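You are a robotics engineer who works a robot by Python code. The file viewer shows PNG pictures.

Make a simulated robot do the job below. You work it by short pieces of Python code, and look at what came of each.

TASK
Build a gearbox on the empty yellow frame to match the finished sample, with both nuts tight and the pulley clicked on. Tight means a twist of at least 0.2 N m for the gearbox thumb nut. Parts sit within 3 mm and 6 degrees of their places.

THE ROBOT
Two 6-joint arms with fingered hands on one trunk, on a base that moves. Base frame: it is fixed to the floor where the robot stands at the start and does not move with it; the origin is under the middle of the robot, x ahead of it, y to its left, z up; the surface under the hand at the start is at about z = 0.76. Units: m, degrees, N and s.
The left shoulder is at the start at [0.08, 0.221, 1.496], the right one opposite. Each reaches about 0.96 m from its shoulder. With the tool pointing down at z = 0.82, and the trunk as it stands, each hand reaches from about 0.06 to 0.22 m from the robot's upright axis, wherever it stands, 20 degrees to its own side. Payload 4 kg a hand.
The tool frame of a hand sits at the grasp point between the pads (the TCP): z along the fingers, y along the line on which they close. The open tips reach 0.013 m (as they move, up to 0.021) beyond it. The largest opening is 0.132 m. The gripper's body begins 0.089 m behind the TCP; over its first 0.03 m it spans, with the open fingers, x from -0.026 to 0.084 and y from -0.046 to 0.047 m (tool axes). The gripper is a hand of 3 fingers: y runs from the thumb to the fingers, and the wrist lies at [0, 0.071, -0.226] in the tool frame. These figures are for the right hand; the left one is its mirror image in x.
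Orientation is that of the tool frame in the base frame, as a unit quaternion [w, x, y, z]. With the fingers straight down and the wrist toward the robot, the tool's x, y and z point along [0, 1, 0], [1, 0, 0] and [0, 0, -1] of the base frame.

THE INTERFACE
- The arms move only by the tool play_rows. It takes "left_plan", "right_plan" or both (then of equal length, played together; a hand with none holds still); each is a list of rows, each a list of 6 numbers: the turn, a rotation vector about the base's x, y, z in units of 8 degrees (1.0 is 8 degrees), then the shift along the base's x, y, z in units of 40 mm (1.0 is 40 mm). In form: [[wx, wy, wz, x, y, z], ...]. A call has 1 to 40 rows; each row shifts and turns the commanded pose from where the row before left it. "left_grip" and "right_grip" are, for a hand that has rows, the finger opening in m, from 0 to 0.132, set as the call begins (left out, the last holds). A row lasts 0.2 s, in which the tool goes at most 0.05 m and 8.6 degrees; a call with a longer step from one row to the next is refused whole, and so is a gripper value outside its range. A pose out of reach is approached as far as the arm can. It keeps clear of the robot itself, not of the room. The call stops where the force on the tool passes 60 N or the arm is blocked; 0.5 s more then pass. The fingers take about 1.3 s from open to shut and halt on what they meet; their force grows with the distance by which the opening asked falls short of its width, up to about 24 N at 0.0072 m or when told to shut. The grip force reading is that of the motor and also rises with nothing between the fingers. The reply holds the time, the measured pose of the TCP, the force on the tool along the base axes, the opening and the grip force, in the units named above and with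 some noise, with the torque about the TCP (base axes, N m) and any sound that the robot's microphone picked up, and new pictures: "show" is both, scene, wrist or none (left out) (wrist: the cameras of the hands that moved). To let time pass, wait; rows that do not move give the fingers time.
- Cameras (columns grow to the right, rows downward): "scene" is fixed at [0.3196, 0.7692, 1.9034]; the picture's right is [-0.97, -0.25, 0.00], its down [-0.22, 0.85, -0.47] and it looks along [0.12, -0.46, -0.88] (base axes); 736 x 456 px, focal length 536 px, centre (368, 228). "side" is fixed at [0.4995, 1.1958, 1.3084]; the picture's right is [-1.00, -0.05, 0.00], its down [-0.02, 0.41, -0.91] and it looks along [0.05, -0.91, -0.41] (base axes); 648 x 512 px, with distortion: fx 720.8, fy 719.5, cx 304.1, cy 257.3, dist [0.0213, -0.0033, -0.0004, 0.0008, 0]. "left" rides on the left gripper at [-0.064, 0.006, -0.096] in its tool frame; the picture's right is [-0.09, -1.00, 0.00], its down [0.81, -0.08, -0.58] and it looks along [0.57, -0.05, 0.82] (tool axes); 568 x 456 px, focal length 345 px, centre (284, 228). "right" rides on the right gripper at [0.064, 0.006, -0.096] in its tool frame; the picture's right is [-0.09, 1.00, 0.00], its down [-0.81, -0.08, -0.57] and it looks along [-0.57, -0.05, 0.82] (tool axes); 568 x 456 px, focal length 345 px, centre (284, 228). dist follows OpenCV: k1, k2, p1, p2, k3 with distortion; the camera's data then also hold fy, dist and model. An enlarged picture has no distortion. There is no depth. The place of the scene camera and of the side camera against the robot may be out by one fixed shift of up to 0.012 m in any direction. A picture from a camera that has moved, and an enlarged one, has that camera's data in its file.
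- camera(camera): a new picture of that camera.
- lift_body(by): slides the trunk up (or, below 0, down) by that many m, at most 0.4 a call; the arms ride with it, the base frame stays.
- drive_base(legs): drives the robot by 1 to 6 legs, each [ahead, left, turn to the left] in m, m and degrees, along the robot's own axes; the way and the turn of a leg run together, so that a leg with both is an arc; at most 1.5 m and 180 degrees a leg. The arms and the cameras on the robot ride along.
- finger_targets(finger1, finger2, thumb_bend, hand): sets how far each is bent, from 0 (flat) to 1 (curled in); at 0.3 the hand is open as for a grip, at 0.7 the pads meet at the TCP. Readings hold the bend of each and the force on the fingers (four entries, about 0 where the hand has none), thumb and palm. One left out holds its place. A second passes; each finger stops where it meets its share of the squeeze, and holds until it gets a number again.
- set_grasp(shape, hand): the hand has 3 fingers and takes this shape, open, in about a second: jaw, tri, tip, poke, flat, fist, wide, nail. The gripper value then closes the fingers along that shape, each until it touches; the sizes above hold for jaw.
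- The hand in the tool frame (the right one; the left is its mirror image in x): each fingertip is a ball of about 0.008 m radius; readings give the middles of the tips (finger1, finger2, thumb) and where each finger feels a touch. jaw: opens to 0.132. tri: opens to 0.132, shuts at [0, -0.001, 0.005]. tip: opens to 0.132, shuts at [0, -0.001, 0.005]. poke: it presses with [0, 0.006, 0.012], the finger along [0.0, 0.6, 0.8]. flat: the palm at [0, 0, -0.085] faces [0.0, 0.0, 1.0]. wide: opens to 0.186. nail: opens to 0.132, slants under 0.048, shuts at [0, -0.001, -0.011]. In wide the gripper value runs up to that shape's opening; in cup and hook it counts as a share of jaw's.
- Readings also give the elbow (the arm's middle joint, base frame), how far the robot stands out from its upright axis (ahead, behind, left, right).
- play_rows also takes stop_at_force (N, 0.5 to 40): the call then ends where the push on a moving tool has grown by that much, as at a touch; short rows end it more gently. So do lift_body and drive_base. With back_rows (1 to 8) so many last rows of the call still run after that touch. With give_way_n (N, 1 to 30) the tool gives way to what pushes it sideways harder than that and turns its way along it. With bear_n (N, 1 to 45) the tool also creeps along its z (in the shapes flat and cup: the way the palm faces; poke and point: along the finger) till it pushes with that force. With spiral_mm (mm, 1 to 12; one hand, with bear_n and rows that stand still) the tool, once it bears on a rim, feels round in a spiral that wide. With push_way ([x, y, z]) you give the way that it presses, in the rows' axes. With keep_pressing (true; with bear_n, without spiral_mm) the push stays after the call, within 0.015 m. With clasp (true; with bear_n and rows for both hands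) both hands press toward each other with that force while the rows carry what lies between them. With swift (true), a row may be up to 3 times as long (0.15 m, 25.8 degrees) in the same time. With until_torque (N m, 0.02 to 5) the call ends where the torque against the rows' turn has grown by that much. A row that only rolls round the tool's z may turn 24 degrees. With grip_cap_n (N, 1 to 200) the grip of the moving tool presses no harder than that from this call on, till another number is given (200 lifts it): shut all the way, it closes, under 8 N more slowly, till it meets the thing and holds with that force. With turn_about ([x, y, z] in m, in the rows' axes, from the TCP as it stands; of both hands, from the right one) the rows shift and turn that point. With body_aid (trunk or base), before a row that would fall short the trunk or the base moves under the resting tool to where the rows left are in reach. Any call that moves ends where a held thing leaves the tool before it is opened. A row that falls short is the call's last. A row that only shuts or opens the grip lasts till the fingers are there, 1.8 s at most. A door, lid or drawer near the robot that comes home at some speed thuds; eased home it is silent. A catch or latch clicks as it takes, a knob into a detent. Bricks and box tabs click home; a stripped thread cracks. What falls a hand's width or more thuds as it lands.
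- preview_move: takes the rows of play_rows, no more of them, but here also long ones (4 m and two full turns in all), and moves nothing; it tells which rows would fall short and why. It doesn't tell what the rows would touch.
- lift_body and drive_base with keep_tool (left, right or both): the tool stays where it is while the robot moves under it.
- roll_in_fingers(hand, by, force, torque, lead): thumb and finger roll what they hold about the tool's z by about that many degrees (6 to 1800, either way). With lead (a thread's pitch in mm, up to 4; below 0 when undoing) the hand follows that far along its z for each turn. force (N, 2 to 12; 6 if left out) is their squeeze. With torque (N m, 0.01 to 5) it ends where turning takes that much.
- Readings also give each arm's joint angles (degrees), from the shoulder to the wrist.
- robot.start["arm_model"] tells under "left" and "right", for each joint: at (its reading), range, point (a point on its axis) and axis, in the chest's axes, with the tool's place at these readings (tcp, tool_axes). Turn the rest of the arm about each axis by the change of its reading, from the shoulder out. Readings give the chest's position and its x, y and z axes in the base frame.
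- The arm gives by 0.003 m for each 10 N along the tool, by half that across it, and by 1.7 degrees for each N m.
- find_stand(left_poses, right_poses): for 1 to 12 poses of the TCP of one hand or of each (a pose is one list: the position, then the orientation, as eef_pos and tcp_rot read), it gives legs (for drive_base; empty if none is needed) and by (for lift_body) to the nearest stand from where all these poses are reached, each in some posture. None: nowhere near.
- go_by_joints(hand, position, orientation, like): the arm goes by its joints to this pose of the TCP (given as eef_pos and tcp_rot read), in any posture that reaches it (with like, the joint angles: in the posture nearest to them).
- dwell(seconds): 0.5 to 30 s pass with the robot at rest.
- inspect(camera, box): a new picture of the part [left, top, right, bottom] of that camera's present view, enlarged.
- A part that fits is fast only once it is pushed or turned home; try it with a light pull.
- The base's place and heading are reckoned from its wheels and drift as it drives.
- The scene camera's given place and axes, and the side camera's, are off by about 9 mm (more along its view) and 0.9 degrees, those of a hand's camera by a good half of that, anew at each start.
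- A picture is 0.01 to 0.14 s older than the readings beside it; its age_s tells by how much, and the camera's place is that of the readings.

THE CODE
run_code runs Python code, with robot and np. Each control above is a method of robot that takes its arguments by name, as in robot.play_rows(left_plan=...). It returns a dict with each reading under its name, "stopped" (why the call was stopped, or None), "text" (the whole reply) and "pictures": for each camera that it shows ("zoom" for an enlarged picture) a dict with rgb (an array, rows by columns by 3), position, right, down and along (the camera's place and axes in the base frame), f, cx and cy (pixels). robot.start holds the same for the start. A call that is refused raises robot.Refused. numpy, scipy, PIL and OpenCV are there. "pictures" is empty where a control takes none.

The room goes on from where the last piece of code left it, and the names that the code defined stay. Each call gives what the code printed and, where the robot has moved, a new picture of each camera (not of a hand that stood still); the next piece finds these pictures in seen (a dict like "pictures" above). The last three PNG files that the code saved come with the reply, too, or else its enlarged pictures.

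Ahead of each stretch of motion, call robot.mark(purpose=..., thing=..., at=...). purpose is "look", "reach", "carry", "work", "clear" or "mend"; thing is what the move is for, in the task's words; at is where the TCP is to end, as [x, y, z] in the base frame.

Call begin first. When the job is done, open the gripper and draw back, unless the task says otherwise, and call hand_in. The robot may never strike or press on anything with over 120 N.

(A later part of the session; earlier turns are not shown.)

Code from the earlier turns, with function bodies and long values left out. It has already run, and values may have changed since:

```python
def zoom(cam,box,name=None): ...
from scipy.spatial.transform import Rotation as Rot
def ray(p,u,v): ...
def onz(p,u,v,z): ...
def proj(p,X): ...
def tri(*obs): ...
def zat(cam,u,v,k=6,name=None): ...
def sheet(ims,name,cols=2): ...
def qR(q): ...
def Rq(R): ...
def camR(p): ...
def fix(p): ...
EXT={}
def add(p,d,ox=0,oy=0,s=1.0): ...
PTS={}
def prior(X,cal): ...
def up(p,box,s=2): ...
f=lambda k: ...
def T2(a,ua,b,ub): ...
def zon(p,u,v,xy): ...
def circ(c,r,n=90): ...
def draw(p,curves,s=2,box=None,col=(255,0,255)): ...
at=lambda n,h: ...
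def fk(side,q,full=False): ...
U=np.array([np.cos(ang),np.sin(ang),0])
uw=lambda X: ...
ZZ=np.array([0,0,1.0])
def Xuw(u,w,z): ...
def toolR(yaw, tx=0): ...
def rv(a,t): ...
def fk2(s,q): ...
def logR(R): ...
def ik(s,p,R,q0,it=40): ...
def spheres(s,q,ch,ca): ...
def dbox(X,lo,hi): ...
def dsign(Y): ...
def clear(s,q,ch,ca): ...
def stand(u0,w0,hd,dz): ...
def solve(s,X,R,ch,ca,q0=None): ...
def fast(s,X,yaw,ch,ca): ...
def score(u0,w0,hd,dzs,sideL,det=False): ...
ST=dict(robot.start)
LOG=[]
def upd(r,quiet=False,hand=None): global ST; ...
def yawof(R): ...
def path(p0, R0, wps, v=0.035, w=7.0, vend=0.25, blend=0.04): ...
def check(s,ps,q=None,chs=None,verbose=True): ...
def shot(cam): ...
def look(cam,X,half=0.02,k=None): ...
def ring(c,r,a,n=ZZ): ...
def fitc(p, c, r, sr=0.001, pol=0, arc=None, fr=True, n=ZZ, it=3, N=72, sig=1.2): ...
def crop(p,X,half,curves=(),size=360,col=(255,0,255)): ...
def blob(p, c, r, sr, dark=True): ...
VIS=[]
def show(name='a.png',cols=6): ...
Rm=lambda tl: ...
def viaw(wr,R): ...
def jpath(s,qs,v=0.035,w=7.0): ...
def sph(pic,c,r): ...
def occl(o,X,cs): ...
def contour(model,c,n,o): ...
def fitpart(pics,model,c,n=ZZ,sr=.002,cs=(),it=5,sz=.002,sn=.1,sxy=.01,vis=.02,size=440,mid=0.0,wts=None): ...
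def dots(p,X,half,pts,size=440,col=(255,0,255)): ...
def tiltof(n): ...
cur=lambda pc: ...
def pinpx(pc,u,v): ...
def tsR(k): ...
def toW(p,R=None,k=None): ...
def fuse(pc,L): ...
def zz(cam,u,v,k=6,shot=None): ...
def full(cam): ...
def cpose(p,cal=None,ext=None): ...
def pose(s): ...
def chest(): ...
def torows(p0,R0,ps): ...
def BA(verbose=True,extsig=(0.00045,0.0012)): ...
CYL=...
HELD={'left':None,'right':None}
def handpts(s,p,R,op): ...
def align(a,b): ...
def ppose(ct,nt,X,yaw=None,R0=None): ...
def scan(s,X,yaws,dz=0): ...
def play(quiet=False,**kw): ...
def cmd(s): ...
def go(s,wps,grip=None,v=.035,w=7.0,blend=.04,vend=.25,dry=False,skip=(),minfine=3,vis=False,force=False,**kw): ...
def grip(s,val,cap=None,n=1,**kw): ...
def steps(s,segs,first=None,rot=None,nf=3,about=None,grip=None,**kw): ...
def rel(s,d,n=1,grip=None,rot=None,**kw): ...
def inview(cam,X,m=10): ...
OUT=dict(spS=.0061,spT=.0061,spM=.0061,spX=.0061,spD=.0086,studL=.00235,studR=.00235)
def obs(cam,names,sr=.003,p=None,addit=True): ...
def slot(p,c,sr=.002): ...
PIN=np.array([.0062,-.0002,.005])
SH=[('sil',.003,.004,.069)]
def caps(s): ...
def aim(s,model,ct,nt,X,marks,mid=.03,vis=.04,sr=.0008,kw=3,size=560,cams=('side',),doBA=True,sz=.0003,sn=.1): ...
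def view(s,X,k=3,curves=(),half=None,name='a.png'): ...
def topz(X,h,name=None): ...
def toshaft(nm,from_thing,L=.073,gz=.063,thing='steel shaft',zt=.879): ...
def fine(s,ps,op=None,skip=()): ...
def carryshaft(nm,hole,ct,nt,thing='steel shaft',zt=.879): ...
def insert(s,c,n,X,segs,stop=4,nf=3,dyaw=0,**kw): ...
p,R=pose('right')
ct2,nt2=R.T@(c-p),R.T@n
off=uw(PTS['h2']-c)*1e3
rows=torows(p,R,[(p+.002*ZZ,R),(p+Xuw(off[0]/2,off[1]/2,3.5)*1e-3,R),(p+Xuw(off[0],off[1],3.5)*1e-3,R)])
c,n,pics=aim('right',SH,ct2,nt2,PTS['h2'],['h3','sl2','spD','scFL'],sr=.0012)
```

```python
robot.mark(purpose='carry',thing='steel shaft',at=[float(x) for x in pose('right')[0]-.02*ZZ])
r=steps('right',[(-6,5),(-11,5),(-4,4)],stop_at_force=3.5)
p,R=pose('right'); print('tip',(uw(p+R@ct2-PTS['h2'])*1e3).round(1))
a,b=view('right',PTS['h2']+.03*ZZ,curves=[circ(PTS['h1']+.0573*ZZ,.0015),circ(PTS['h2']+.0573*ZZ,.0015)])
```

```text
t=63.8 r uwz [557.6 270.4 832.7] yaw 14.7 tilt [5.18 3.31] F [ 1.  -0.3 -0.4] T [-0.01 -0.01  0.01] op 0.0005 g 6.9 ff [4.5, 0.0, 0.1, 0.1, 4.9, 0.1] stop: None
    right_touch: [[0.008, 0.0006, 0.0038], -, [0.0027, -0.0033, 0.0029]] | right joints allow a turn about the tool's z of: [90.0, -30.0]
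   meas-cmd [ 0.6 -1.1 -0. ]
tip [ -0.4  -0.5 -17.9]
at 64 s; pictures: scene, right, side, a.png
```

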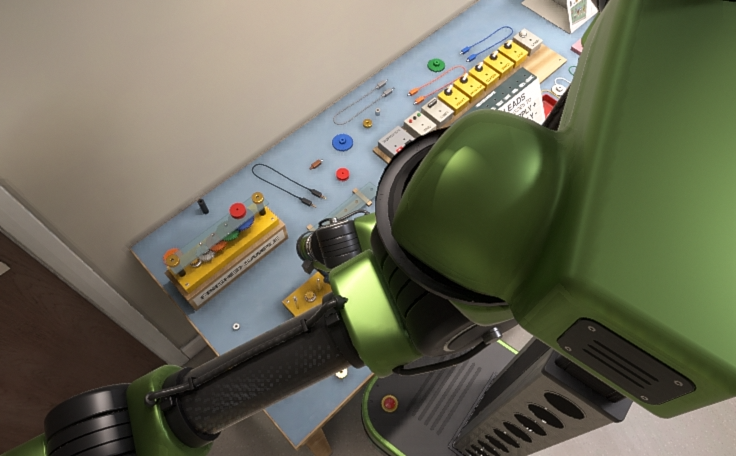

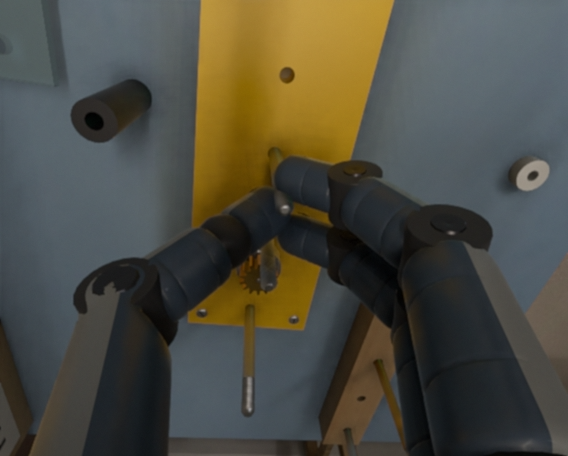

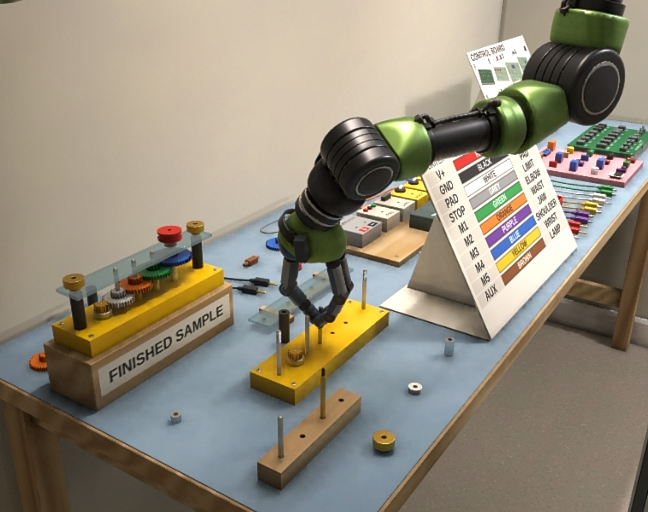

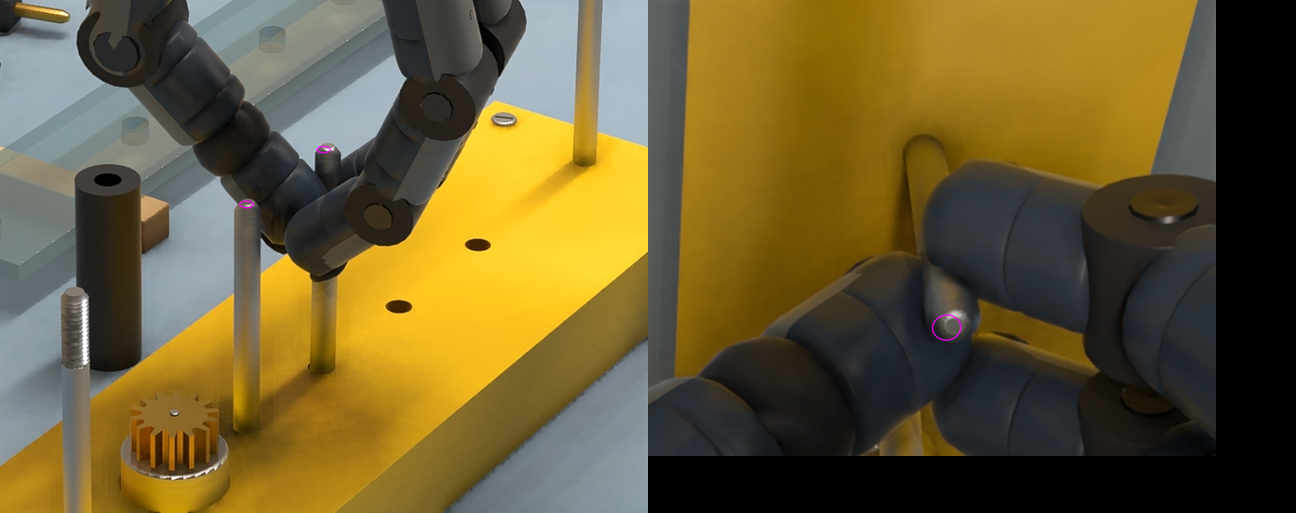

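```python
def toshaft(nm,from_thing,L=.073,gz=.063,thing='steel shaft',zt=.879,yaw=15,skip=()):
    HELD['right']=None; p,R=cmd('right')
    robot.mark(purpose='clear',thing=from_thing,at=[float(x) for x in p*[1,1,0]+zt*ZZ])
    grip('right',.02)
    X=PTS[nm]-(L-gz)*ZZ; Rg=toolR(yaw); T=X-Rg@PIN
    robot.mark(purpose='reach',thing=thing,at=[float(x) for x in T])
    go('right',[(p*[1,1,0]+zt*ZZ,R),(T*[1,1,0]+zt*ZZ,Rg),(T,Rg)],v=.035,blend=.018,skip=(nm,)+skip,minfine=1)
    p,R=pose('right'); a=look('side',X-.015*ZZ,k=6); b=look('right',X-.015*ZZ,k=3)
    c,n=fitpart([a,b],[('sil',.003,.024,.069)],PTS[nm]-L*ZZ,ZZ,sr=.0012,cs=caps('right'),vis=.035,mid=.05,it=6,size=450,sz=.0002)
    e=R.T@(c+gz*n-p)-PIN; print('shaft vs pinch point',(e*1e3).round(2),tiltof(n)); return c,n,R@e
CYL['h2s']=(PTS['h2']+.0575*ZZ,.003)
c,n,e=toshaft('s1','steel shaft',yaw=22); show(cols=3)
```

```text
t=65.1 r uwz [557.4 270.3 832.5] yaw 14.7 tilt [5.18 3.31] F [ 0.   0.6 -0.7] T [-0.   -0.02  0.02] op 0.0198 g 0.0 ff [0.0, 0.0, 0.0, 0.0, 0.0, 0.1] stop: None
    left_mean force: [-0.2, -0.1, 0.08] | right_mean force: [0.1, -0.12, 0.38] | right joints allow a turn about the tool's z of: [90.0, -30.0]
   meas-cmd [ 0.3 -0.8 -0.2]
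   tips [[11.8, 16.6, 4.9], [-11.9, 17.8, 4.4], [0.7, -18.7, 4.0]]
right 12 rows; unreachable [] clear {'sign': (0.091, 0), 'sample': (0.126, 0), 'wall': (0.364, 0), 'col': (0.073, 1)} 
   q end [-72.  37.   0.  31. -43. -54. -99.] J4min 31 J6 -73..-54 |J7|max 129
   near (mm,row): {'h2s': (5, 0), 'h1s': (13, 0), 's3': (16, 7), 'studL': (21, 4), 'motor': (39, 0)}
t=68.2 r uwz [779.9 176.2 830.2] yaw 22.2 tilt [ 0.21 -0.33] F [-0.4 -0.3  0. ] T [0.01 0.02 0.  ] op 0.0203 g 0.0 ff [0.0, 0.0, 0.0, 0.0, 0.1, 0.1] stop: None
    right joints allow a turn about the tool's z of: [10.0, -50.0]
   meas-cmd [ 0.5  0.5 -0.6]
   miss [ 0.5  1.  -1.4] q [-72.4, 35.9, 0.0, 33.8, -42.8, -55.4, -99.4]
shaft vs pinch point [ 2.16  0.61 -1.32] [0.02 0.1 ]
at 68 s; pictures: scene, right, side, a.png
```

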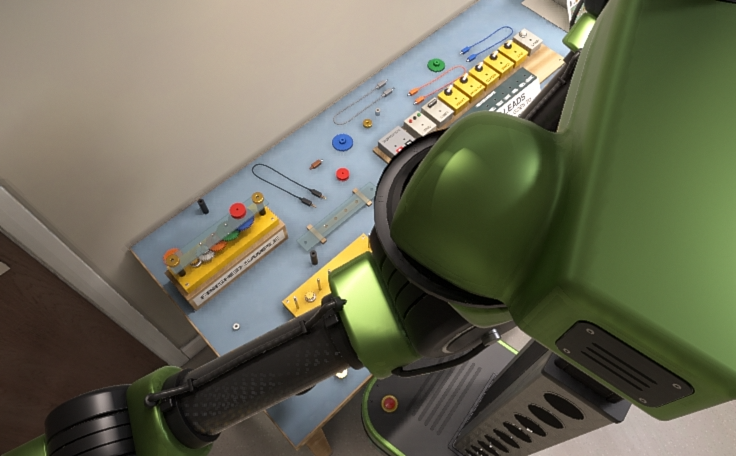

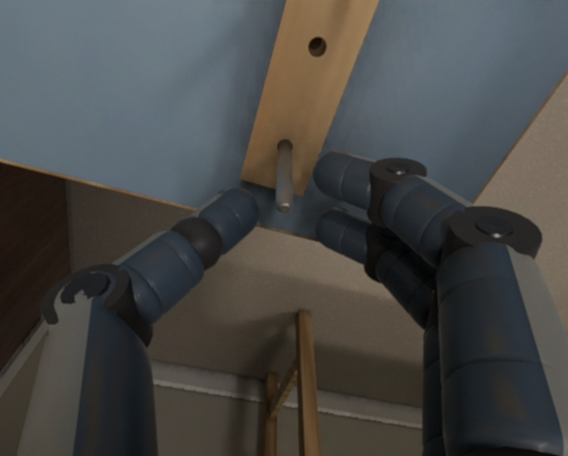

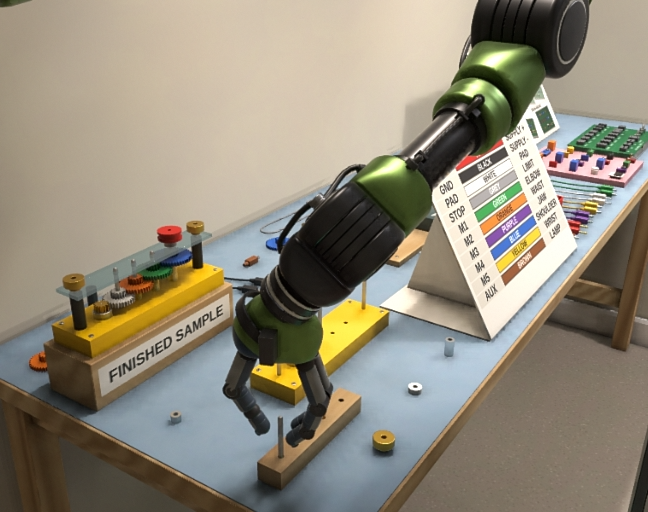

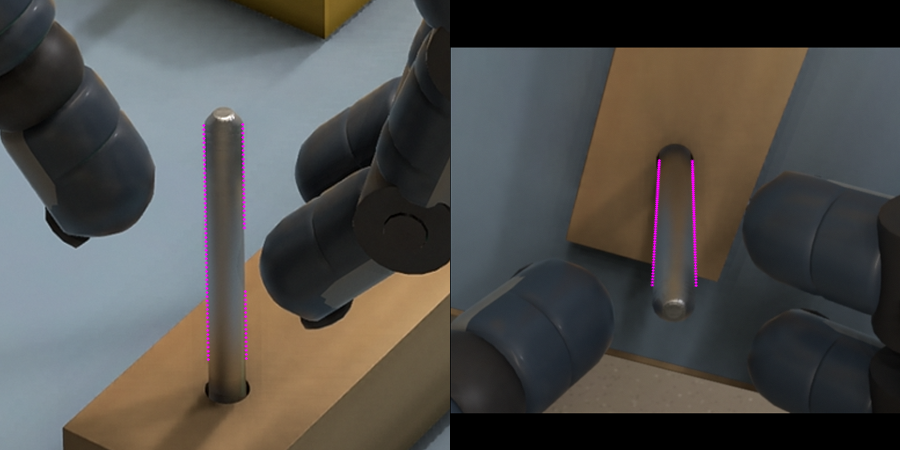

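```python
CT0,NT0=np.array([.0026,-.0045,.067]),np.array([.07,.074,-.9948])
def carryshaft(nm,hole,ct,nt,thing='steel shaft',zt=.879,yaw=12):
    grip('right',0.0,cap=7,n=2)
    ff=ST['right_finger forces']; assert ff[0]>2 and ff[4]>2
    CYL.pop(nm); HELD['right']=[(ct+nt*z,.005) for z in np.arange(.003,.06,.008)]
    p,R=cmd('right'); tg=ppose(ct,nt,PTS[hole]+.006*ZZ,yaw); u0=uw(p); u1=uw(tg[0])
    robot.mark(purpose='carry',thing=thing,at=[float(x) for x in tg[0]-.023*ZZ])
    go('right',[(p+.034*ZZ,R),(Xuw(u0[0]-.025,.215,zt),R),(Xuw(u1[0]+.012,.238,zt-.004),tg[1]),tg],v=.033,blend=.014)
carryshaft('s1','h3',CT0,NT0)
c,n,pics=aim('right',SH,CT0,NT0,PTS['h3'],['h4','sl2','spD','scFL','scBL','spT'],sr=.0018)
```

```text
t=70.5 r uwz [777.8 175.4 829.6] yaw 22.2 tilt [ 0.21 -0.33] F [ 0.  -0.5  0.1] T [ 0.01 -0.01  0.  ] op 0.0012 g 7.4 ff [4.7, 0.0, 0.0, 0.0, 5.1, 0.0] stop: None
    left_mean force: [0.01, -0.04, 0.05] | right_mean force: [-0.04, 0.0, 0.09] | right_touch: [[0.0082, 0.0028, 0.0049], -, [0.0028, -0.002, 0.0033]] | right joints allow a turn about the tool's z of: [10.0, -50.0]
   meas-cmd [-1.8 -0.4 -1. ]
   tips [[12.1, 7.2, 4.9], [-11.7, 3.1, 2.5], [-0.2, -8.1, 3.0]]
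right 13 rows; unreachable [] clear {'sign': (0.081, 12), 'sample': (0.128, 12), 'wall': (0.363, 12), 'col': (0.059, 10)} 
   q end [ -51.   -0.    0.   91.  -30.  -71. -128.] J4min 38 J6 -76..-58 |J7|max 128
   near (mm,row): {'h2s': (11, 12), 's3': (26, 5), 'motor': (26, 7), 'h1s': (31, 8), 'studL': (32, 7)}
t=74.4 r uwz [525.7 272.3 855.3] yaw 11.6 tilt [4.79 3.56] F [1.5 0.6 0.4] T [ 0.01 -0.01  0.01] op 0.0 g 7.0 ff [4.7, 0.0, 0.1, 0.0, 5.1, 0.0] stop: None
    right_touch: [[0.0065, 0.0033, 0.0052], -, [0.0037, -0.0017, 0.0035]] | right joints allow a turn about the tool's z of: [80.0, -30.0]
   meas-cmd [ 0.6 -0.5 -1.3]
   miss [ 0.3 -0.1 -1.7] q [-51.1, -0.4, 0.0, 91.5, -30.1, -71.0, -127.5]
right h4 off [-0.24 -0.58] r 3.21 0.02 1.0 
right sl2 off [-0.42 -0.92] r 3.32 0.02 1.0 
right spD off [-0.53  0.02] r 8.95 0.022 1.0 
right scFL off [-0.83 -0.48] r 2.60 0 1 
right scBL off [-0.92 -0.59] r 2.60 0 1 
spT not in view
in tool [ 2.66 -3.51 67.08] [ 0.041  0.069 -0.997] off [ 0.45 -0.7   4.81] tilt [1.67 0.15]
at 74 s; pictures: scene, right, side, b.png, a.png
```

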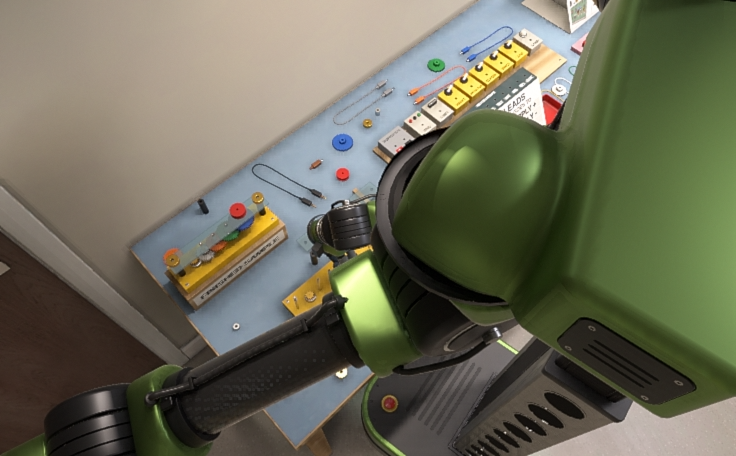

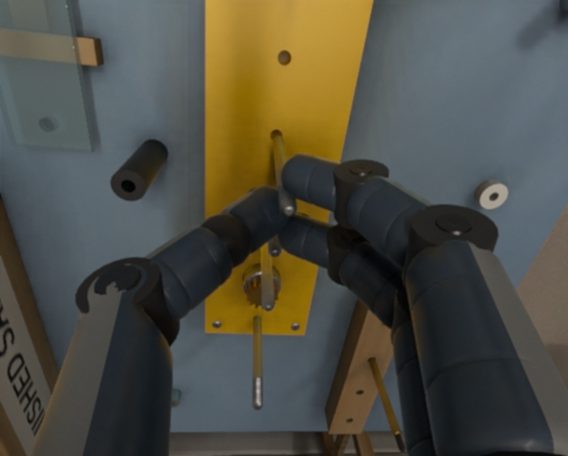

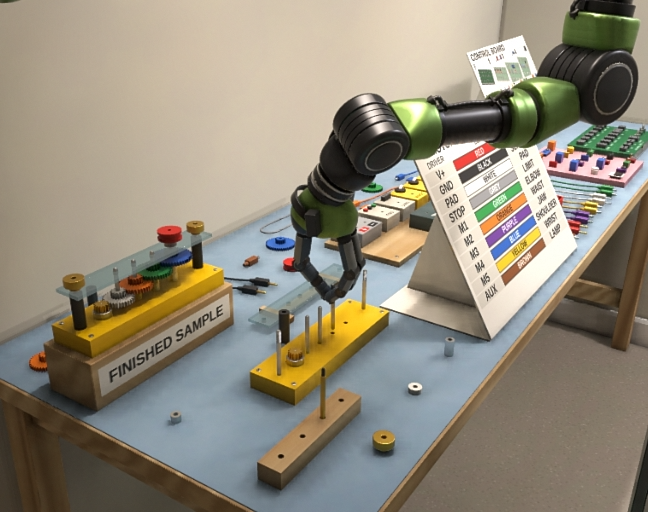

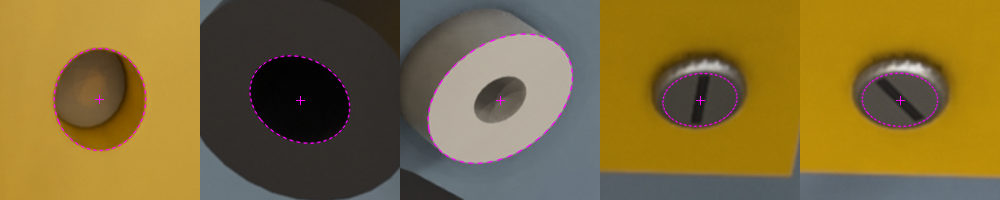

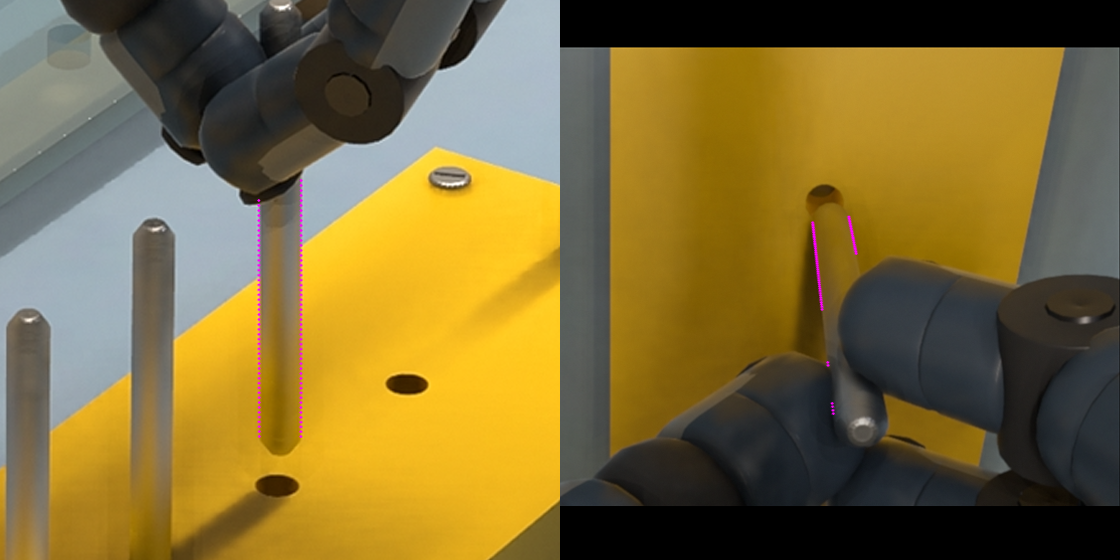

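```python
n_=n*.6+ZZ*.4; n_/=np.linalg.norm(n_)
r=insert('right',c,n_,PTS['h3'],[(-2.5,3),(-5,4),(-11.5,5),(-4.5,4)],stop=3.5,nf=3)
a,b=view('right',PTS['h3']+.03*ZZ,curves=[circ(PTS[h]+.0573*ZZ,.0015) for h in('h1','h2','h3')])
```

```text
t=78.0 r uwz [526.1 273.1 834.1] yaw 11.7 tilt [3.74 3.11] F [-0.2  0.5  1.8] T [0.03 0.03 0.  ] op 0.0 g 6.9 ff [5.0, 0.0, 0.2, 0.1, 5.3, 0.0] stop: None
    right_touch: [[0.0071, 0.0035, 0.005], -, [0.0029, -0.0021, 0.0047]] | right joints allow a turn about the tool's z of: [90.0, -30.0]
   part end vs place [  1.2  -0.  -17.4]
at 78 s; pictures: scene, right, side, a.png
```

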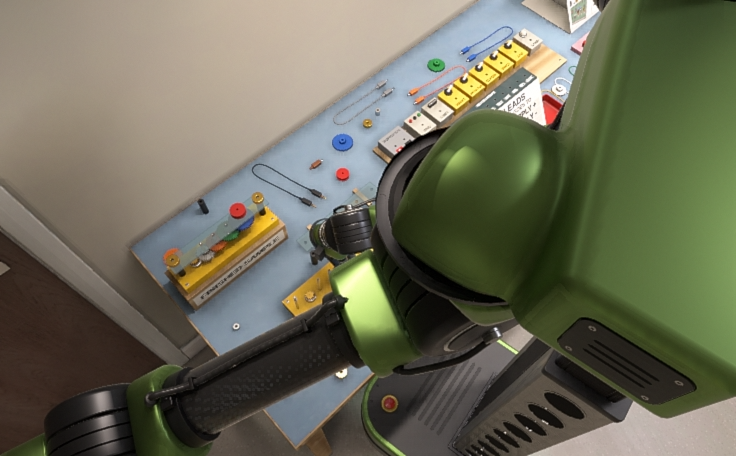

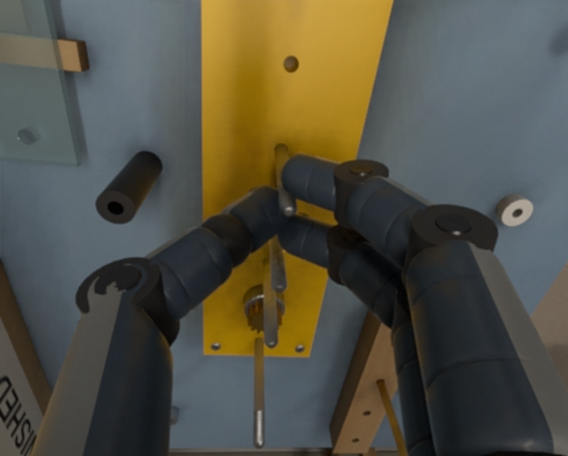

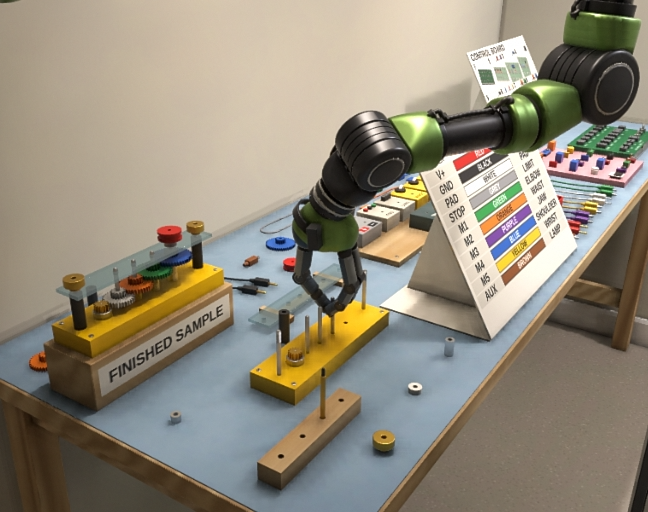

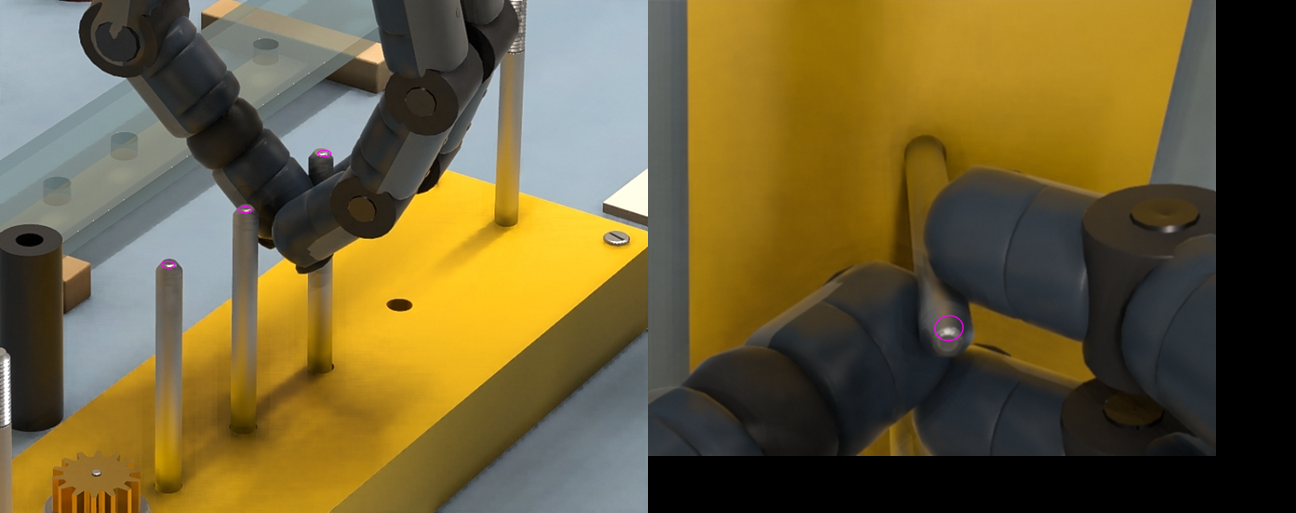

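```python
CYL['h3s']=(PTS['h3']+.0575*ZZ,.003)
c,n,e=toshaft('s3','steel shaft',L=.089,gz=.067,thing='brass output shaft',yaw=5); show(cols=3)
```

```text
t=79.3 r uwz [524.6 273.4 832.6] yaw 11.7 tilt [3.74 3.11] F [ 0.1 -0.1 -0.1] T [-0.02  0.01  0.  ] op 0.0199 g 0.1 ff [0.1, 0.1, 0.1, 0.1, 0.0, 0.1] stop: None
    left_mean force: [-0.03, 0.04, 0.0] | right_mean force: [0.01, 0.11, 0.7] | right joints allow a turn about the tool's z of: [90.0, -30.0]
   meas-cmd [ 0.5  0.1 -0.2]
   tips [[12.2, 17.2, 5.0], [-12.7, 17.8, 5.0], [-0.2, -19.6, 3.3]]
right 11 rows; unreachable [] clear {'sign': (0.074, 0), 'sample': (0.124, 0), 'wall': (0.362, 0), 'col': (0.062, 1)} 
   q end [-71.  21.   0.  59. -40. -74. -94.] J4min 59 J6 -80..-69 |J7|max 129
   near (mm,row): {'h3s': (6, 0), 'h2s': (16, 0), 'h1s': (24, 3), 'studL': (38, 5), 'sl2': (38, 0)}
t=82.0 r uwz [696.8 178.5 833.9] yaw 5.2 tilt [0.3  0.12] F [ 0.4  1.3 -0.2] T [0.01 0.02 0.01] op 0.0199 g 0.1 ff [0.0, 0.0, 0.0, 0.0, 0.0, 0.1] stop: None
    right joints allow a turn about the tool's z of: [70.0, -60.0]
   meas-cmd [ 0.   0.8 -1.3]
   miss [-0.3  0.7 -0.9] q [-71.6, 20.1, 0.0, 60.8, -40.5, -74.1, -94.8]
shaft vs pinch point [-0.47  1.06 -0.85] [-0.45  0.26]
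at 82 s; pictures: scene, right, side, a.png
```

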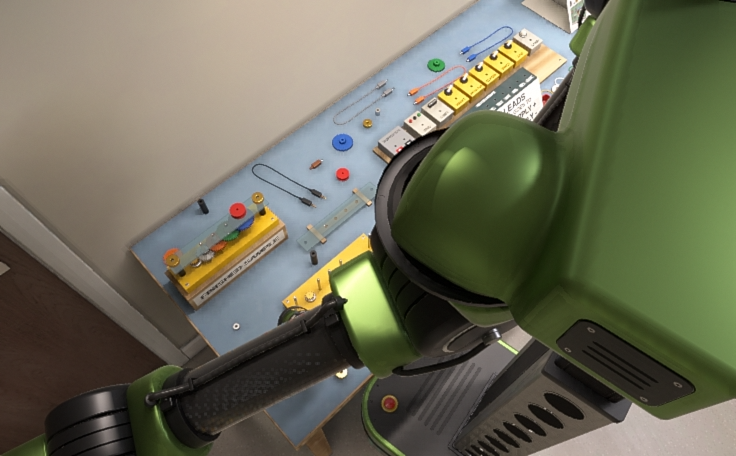

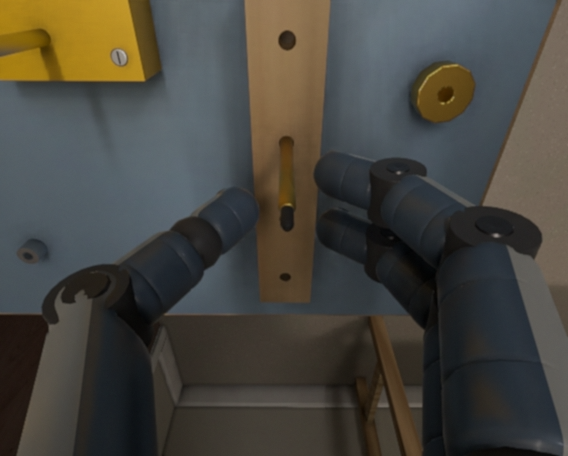

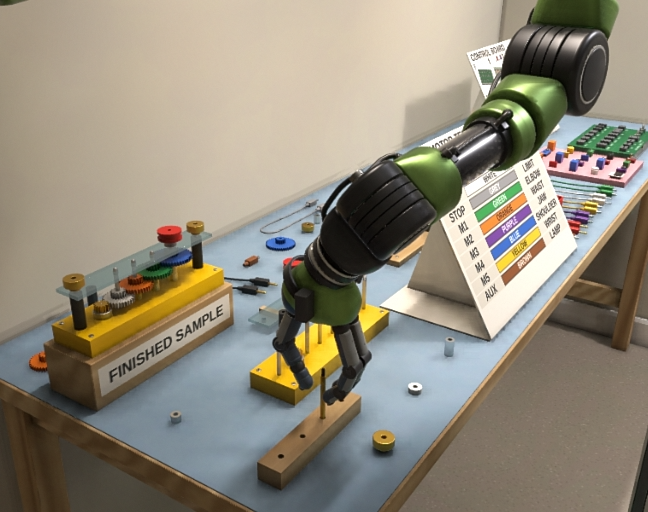

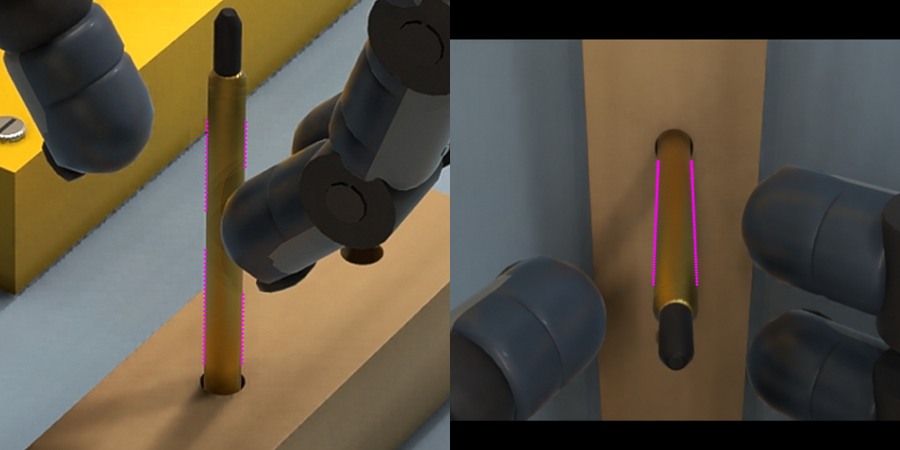

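```python
obs('right',['scFL','r4','spS'],.002); VIS.clear()
CT1,NT1=np.array([.0025,-.0038,.0702]),np.array([.058,.07,-.9959])
carryshaft('s3','h4',CT1,NT1,thing='brass output shaft',zt=.882,yaw=2)
c,n,pics=aim('right',SH,CT1,NT1,PTS['h4'],['scFR','scBR','sl2','spD','scFL','scBL','spT'],sr=.0018)
```

```text
right scFL off [-0.17 -0.69] r 2.60 0 1 
right r4 off [-0.33 -0.4 ] r 3.53 0.02 1.0 
right spS off [-0.91 -1.53] r 6.41 0.023 1.0 DROPPED
t=83.7 r uwz [696.4 178.6 833.6] yaw 5.2 tilt [0.3  0.12] F [ 0.1 -0.6  0.9] T [ 0.02 -0.01  0.  ] op 0.0002 g 7.1 ff [4.7, 0.0, 0.1, 0.0, 5.2, 0.0] stop: None
    left_mean force: [-0.26, -0.04, -0.02] | right_mean force: [-0.09, 0.05, 0.07] | right_touch: [[0.0076, 0.0038, 0.0042], -, [0.0024, -0.0015, 0.0029]] | right joints allow a turn about the tool's z of: [70.0, -60.0]
   meas-cmd [-0.4  0.7 -1.2]
   tips [[12.1, 7.5, 4.4], [-12.3, 3.8, 3.7], [-0.7, -5.7, 3.0]]
right 11 rows; unreachable [] clear {'sign': (0.046, 8), 'sample': (0.135, 10), 'wall': (0.359, 10), 'col': (0.054, 8)} 
   q end [ -48.   -4.    0.   95.  -32.  -75. -121.] J4min 63 J6 -81..-75 |J7|max 121
   near (mm,row): {'h3s': (12, 10), 'motor': (33, 4), 'studR': (34, 10), 'h2s': (35, 6), 'h1s': (38, 5)}
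t=86.4 r uwz [489.2 274.7 860.6] yaw 1.8 tilt [3.07 4.12] F [0.3 0.6 0.6] T [ 0.02  0.03 -0.01] op 0.0002 g 7.3 ff [4.9, 0.1, 0.1, 0.0, 5.5, 0.1] stop: None
    right_touch: [[0.0079, 0.0045, 0.0052], -, [0.0026, -0.0013, 0.005]] | right joints allow a turn about the tool's z of: [70.0, -40.0]
   meas-cmd [ 0.7 -0.   0.6]
   miss [ 0.5 -0.3  1.5] q [-48.2, -4.5, 0.0, 96.8, -31.8, -74.7, -121.4]
scFR not in view
scBR not in view
sl2 not in view
right spD off [ 1.08 -0.8 ] r 9.01 0.033 0.86 
right scFL off [ 1.29 -0.41] r 2.60 0 1 
right scBL off [ 1.1  -0.27] r 2.60 0 1 
spT not in view
in tool [ 1.7  -3.56 70.18] [ 0.06   0.081 -0.995] off [ 1.06 -0.45  7.11] tilt [-0.44 -0.48]
at 86 s; pictures: scene, right, side, b.png, a.png
```

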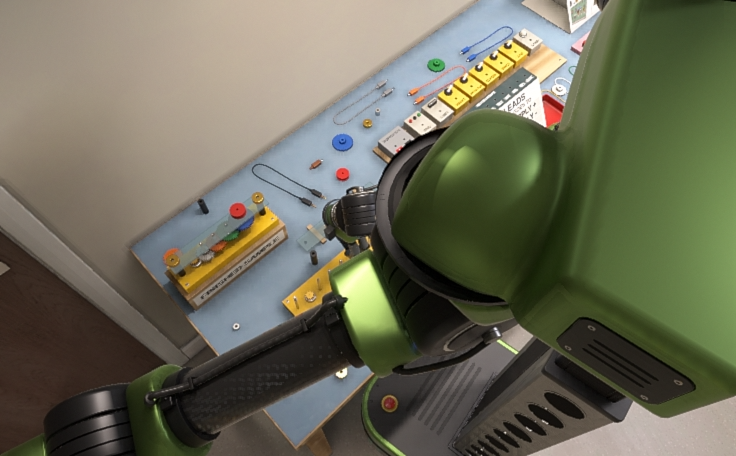

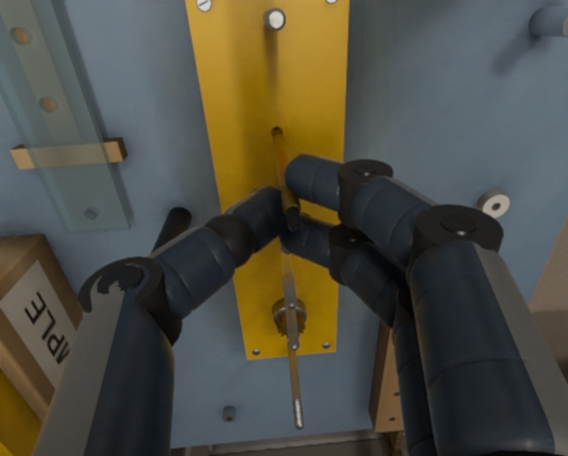

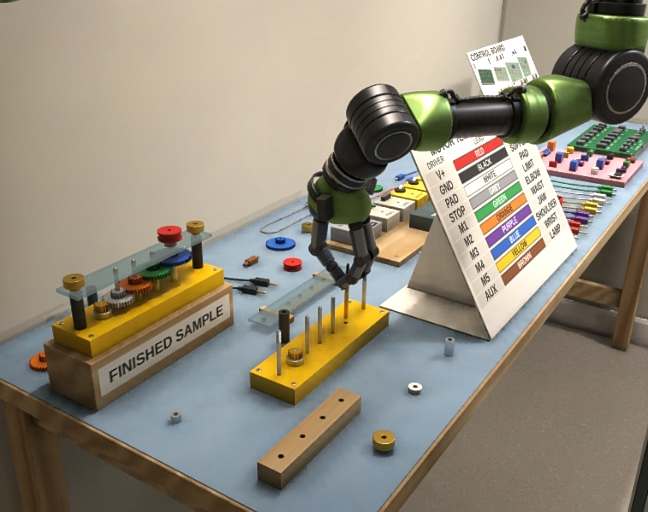

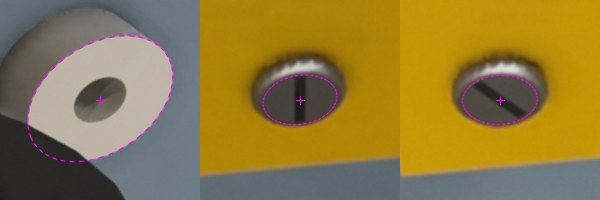

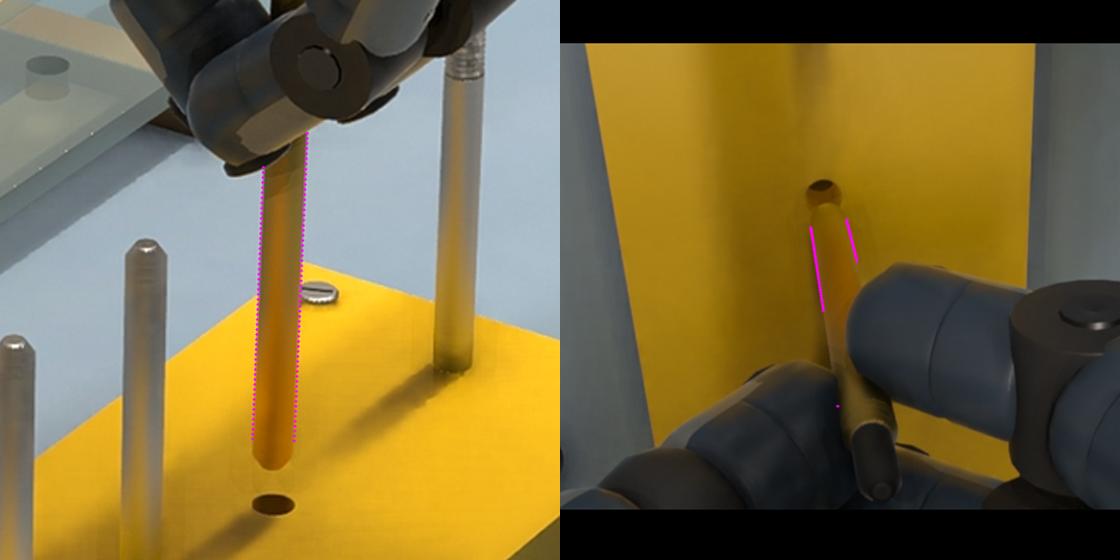

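```python
OUT.update(spS=.0063,spT=.0063,spM=.0063,spX=.0063)
r=insert('right',c,n,PTS['h4']-.0005*U,[(-3,3),(-5.5,4),(-12,5),(-4.5,4)],stop=3.5,nf=3)
a,b=view('right',PTS['h4']+.04*ZZ,curves=[circ(PTS[h]+.0573*ZZ,.0015) for h in('h1','h2','h3')]+[circ(PTS['h4']+.0733*ZZ,.0015)])
```

```text
t=88.8 r uwz [487.1 275.8 853. ] yaw 1.8 tilt [3.68 4.45] F [-0.3  0.1  0.8] T [-0.04  0.03 -0.02] op 0.0002 g 6.7 ff [6.0, 0.1, 0.1, 0.0, 6.5, 0.0] stop: stopped in row 9 (right hand): the force on the tool changed by as much as was asked; the commanded pose now lies on the row's line, as far along as the tool got
    right_touch: [[0.0083, 0.0034, 0.0037], -, [0.0038, -0.0023, 0.0043]] | right joints allow a turn about the tool's z of: [70.0, -40.0] | stopped in row 9 (right hand): the force on the tool changed by as much as was asked; the commanded pose now lies on the row's line, as far along as the tool got
   part end vs place [-0.4  0.6 -0.4]
at 89 s; pictures: scene, right, side, a.png
```

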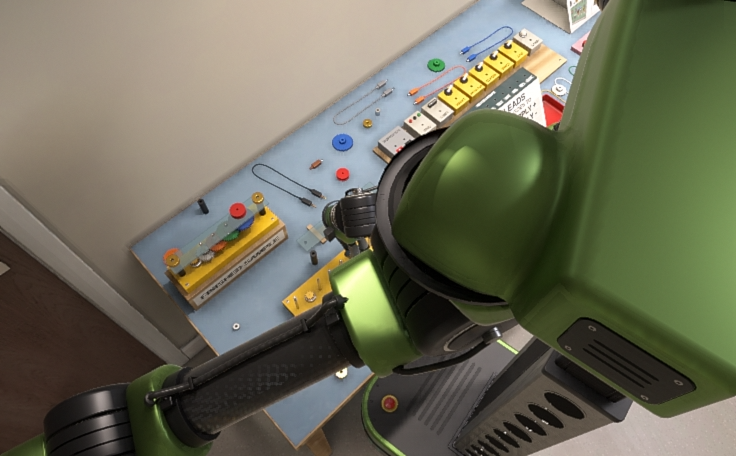

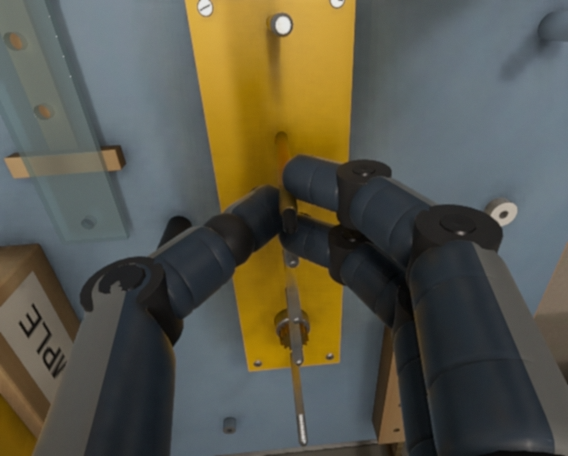

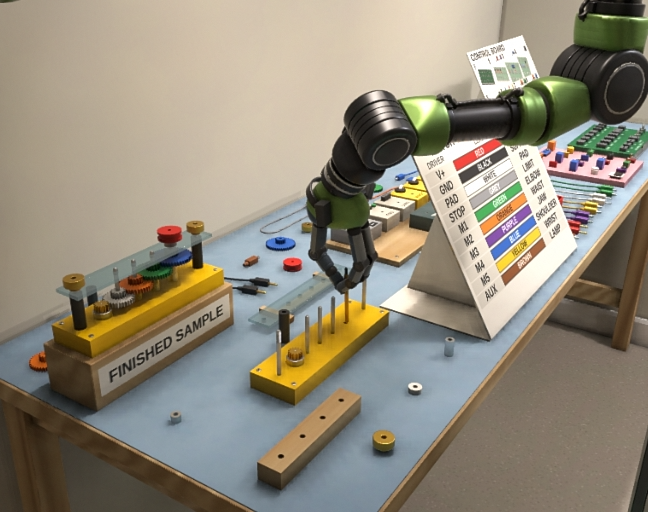

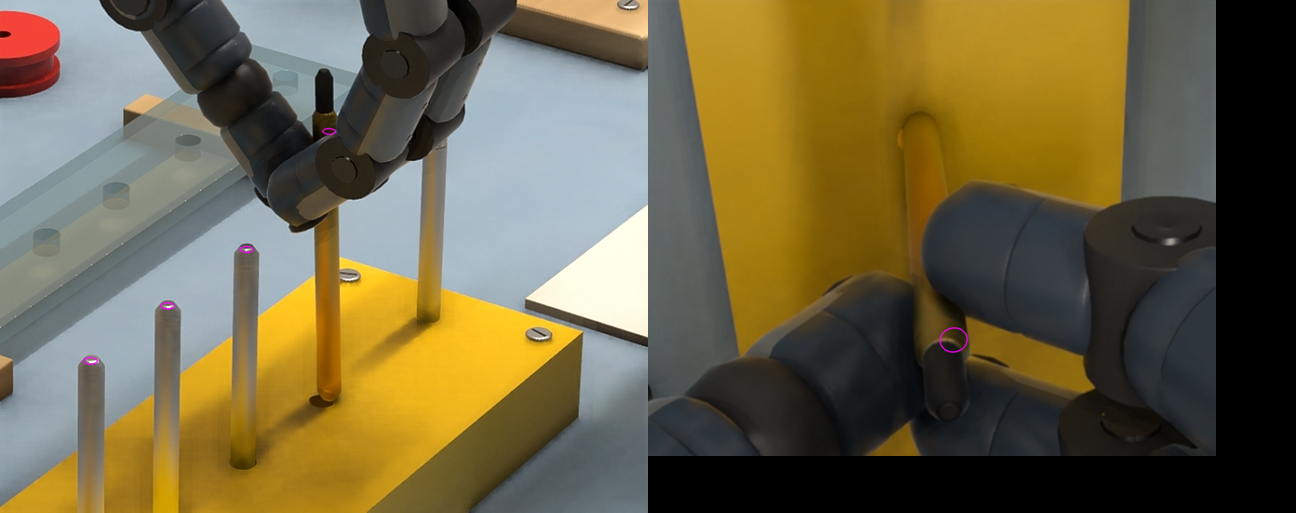

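```python
p,R=pose('right')
bt,e1=tri((fix(a),329,397),(fix(b),920-648,118)); tp,e2=tri((fix(a),323,71),(fix(b),948-648,411)); print(uw(bt-PTS['h4'])*1e3,uw(tp-PTS['h4'])*1e3,e1,e2)
n0=(tp-bt)/np.linalg.norm(tp-bt)
c,n,pics=aim('right',SH,R.T@(bt-p),R.T@n0,PTS['h4'],['scFR','scBR','scFL','scBL'],sr=.0012)
print(ST['right_fingertips'],LOG[-2]['right_fingertips'])
```

```text
[-3.3571 -0.7285 -0.2482] [-0.2277  2.1124 88.4715] [0.0006, 0.0006] [0.0002, 0.0002]
scFR not in view
scBR not in view
right scFL off [-0.58 -0.43] r 2.60 0 1 
right scBL off [-0.66 -0.54] r 2.60 0 1 
in tool [ 3.65 -1.97 70.27] [ 0.025  0.05  -0.998] off [-2.66 -0.61 -0.07] tilt [2.14 1.52]
[[0.0119, 0.0067, 0.0053], [-0.0121, 0.0036, 0.0027], [-0.0009, -0.0069, 0.0038]] [[0.0121, 0.0075, 0.0044], [-0.0121, 0.0036, 0.0027], [-0.0007, -0.0057, 0.003]]
at 89 s; pictures: b.png, a.png
```

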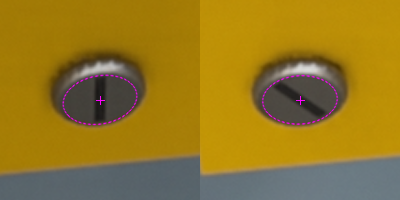

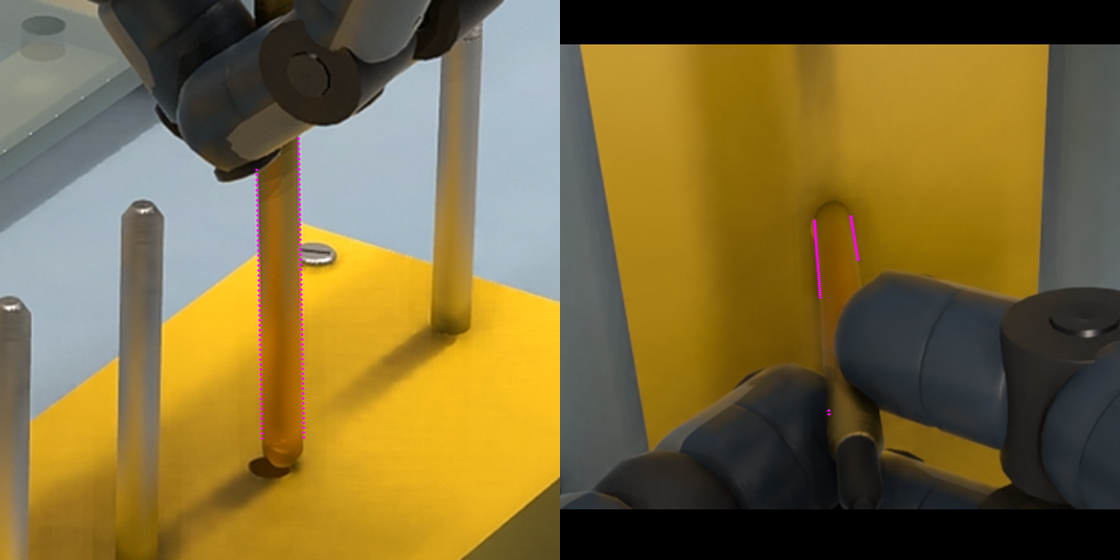

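```python
def recentre(s,c,n,X,lift=.0025,tf=1.0):
    p,R=pose(s); Rc=Rot.from_matrix(align(n,ZZ)).as_rotvec()*tf; lat=(X-c)*[1,1,0]; ps=[]
    for t,z in (((0,.7),) if lift>0 else ())+((.5,1 if lift>0 else .5),(1,1)):
        Rt=Rot.from_rotvec(t*Rc).as_matrix(); ps.append((c+t*lat+z*lift*ZZ+Rt@(p-c),Rt@R))
    play(**{s+'_plan':torows(p,R,ps)}); full(s); return R.T@(c-p),R.T@n
robot.mark(purpose='mend',thing='brass output shaft',at=[float(x) for x in p-.018*ZZ])
ct2,nt2=recentre('right',c,n,PTS['h4'],.003,.7)
c,n,pics=aim('right',SH,ct2,nt2,PTS['h4'],['scFR','scBR','scFL','scBL'],sr=.0015)
```

```text
t=89.9 r uwz [487.1 275.5 857.2] yaw 2.0 tilt [2.34 3.07] F [ 0.9  0.  -0.2] T [ 0.   -0.01  0.  ] op 0.0002 g 7.0 ff [5.7, 0.0, 0.0, 0.0, 6.3, 0.0] stop: None
    right_touch: [[0.0084, 0.0028, 0.0039], -, [0.0048, -0.0025, 0.0034]] | right joints allow a turn about the tool's z of: [70.0, -40.0]
   meas-cmd [-1.1  0.4  1. ]
scFR not in view
scBR not in view
right scFL off [-0.07 -0.12] r 2.60 0 1 
right scBL off [-0.08 -0.11] r 2.60 0 1 
in tool [ 3.78 -2.3  70.26] [ 0.023  0.053 -0.998] off [-0.88  0.05  3.37] tilt [0.87 0.04]
at 90 s; pictures: scene, right, side, b.png, a.png
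```

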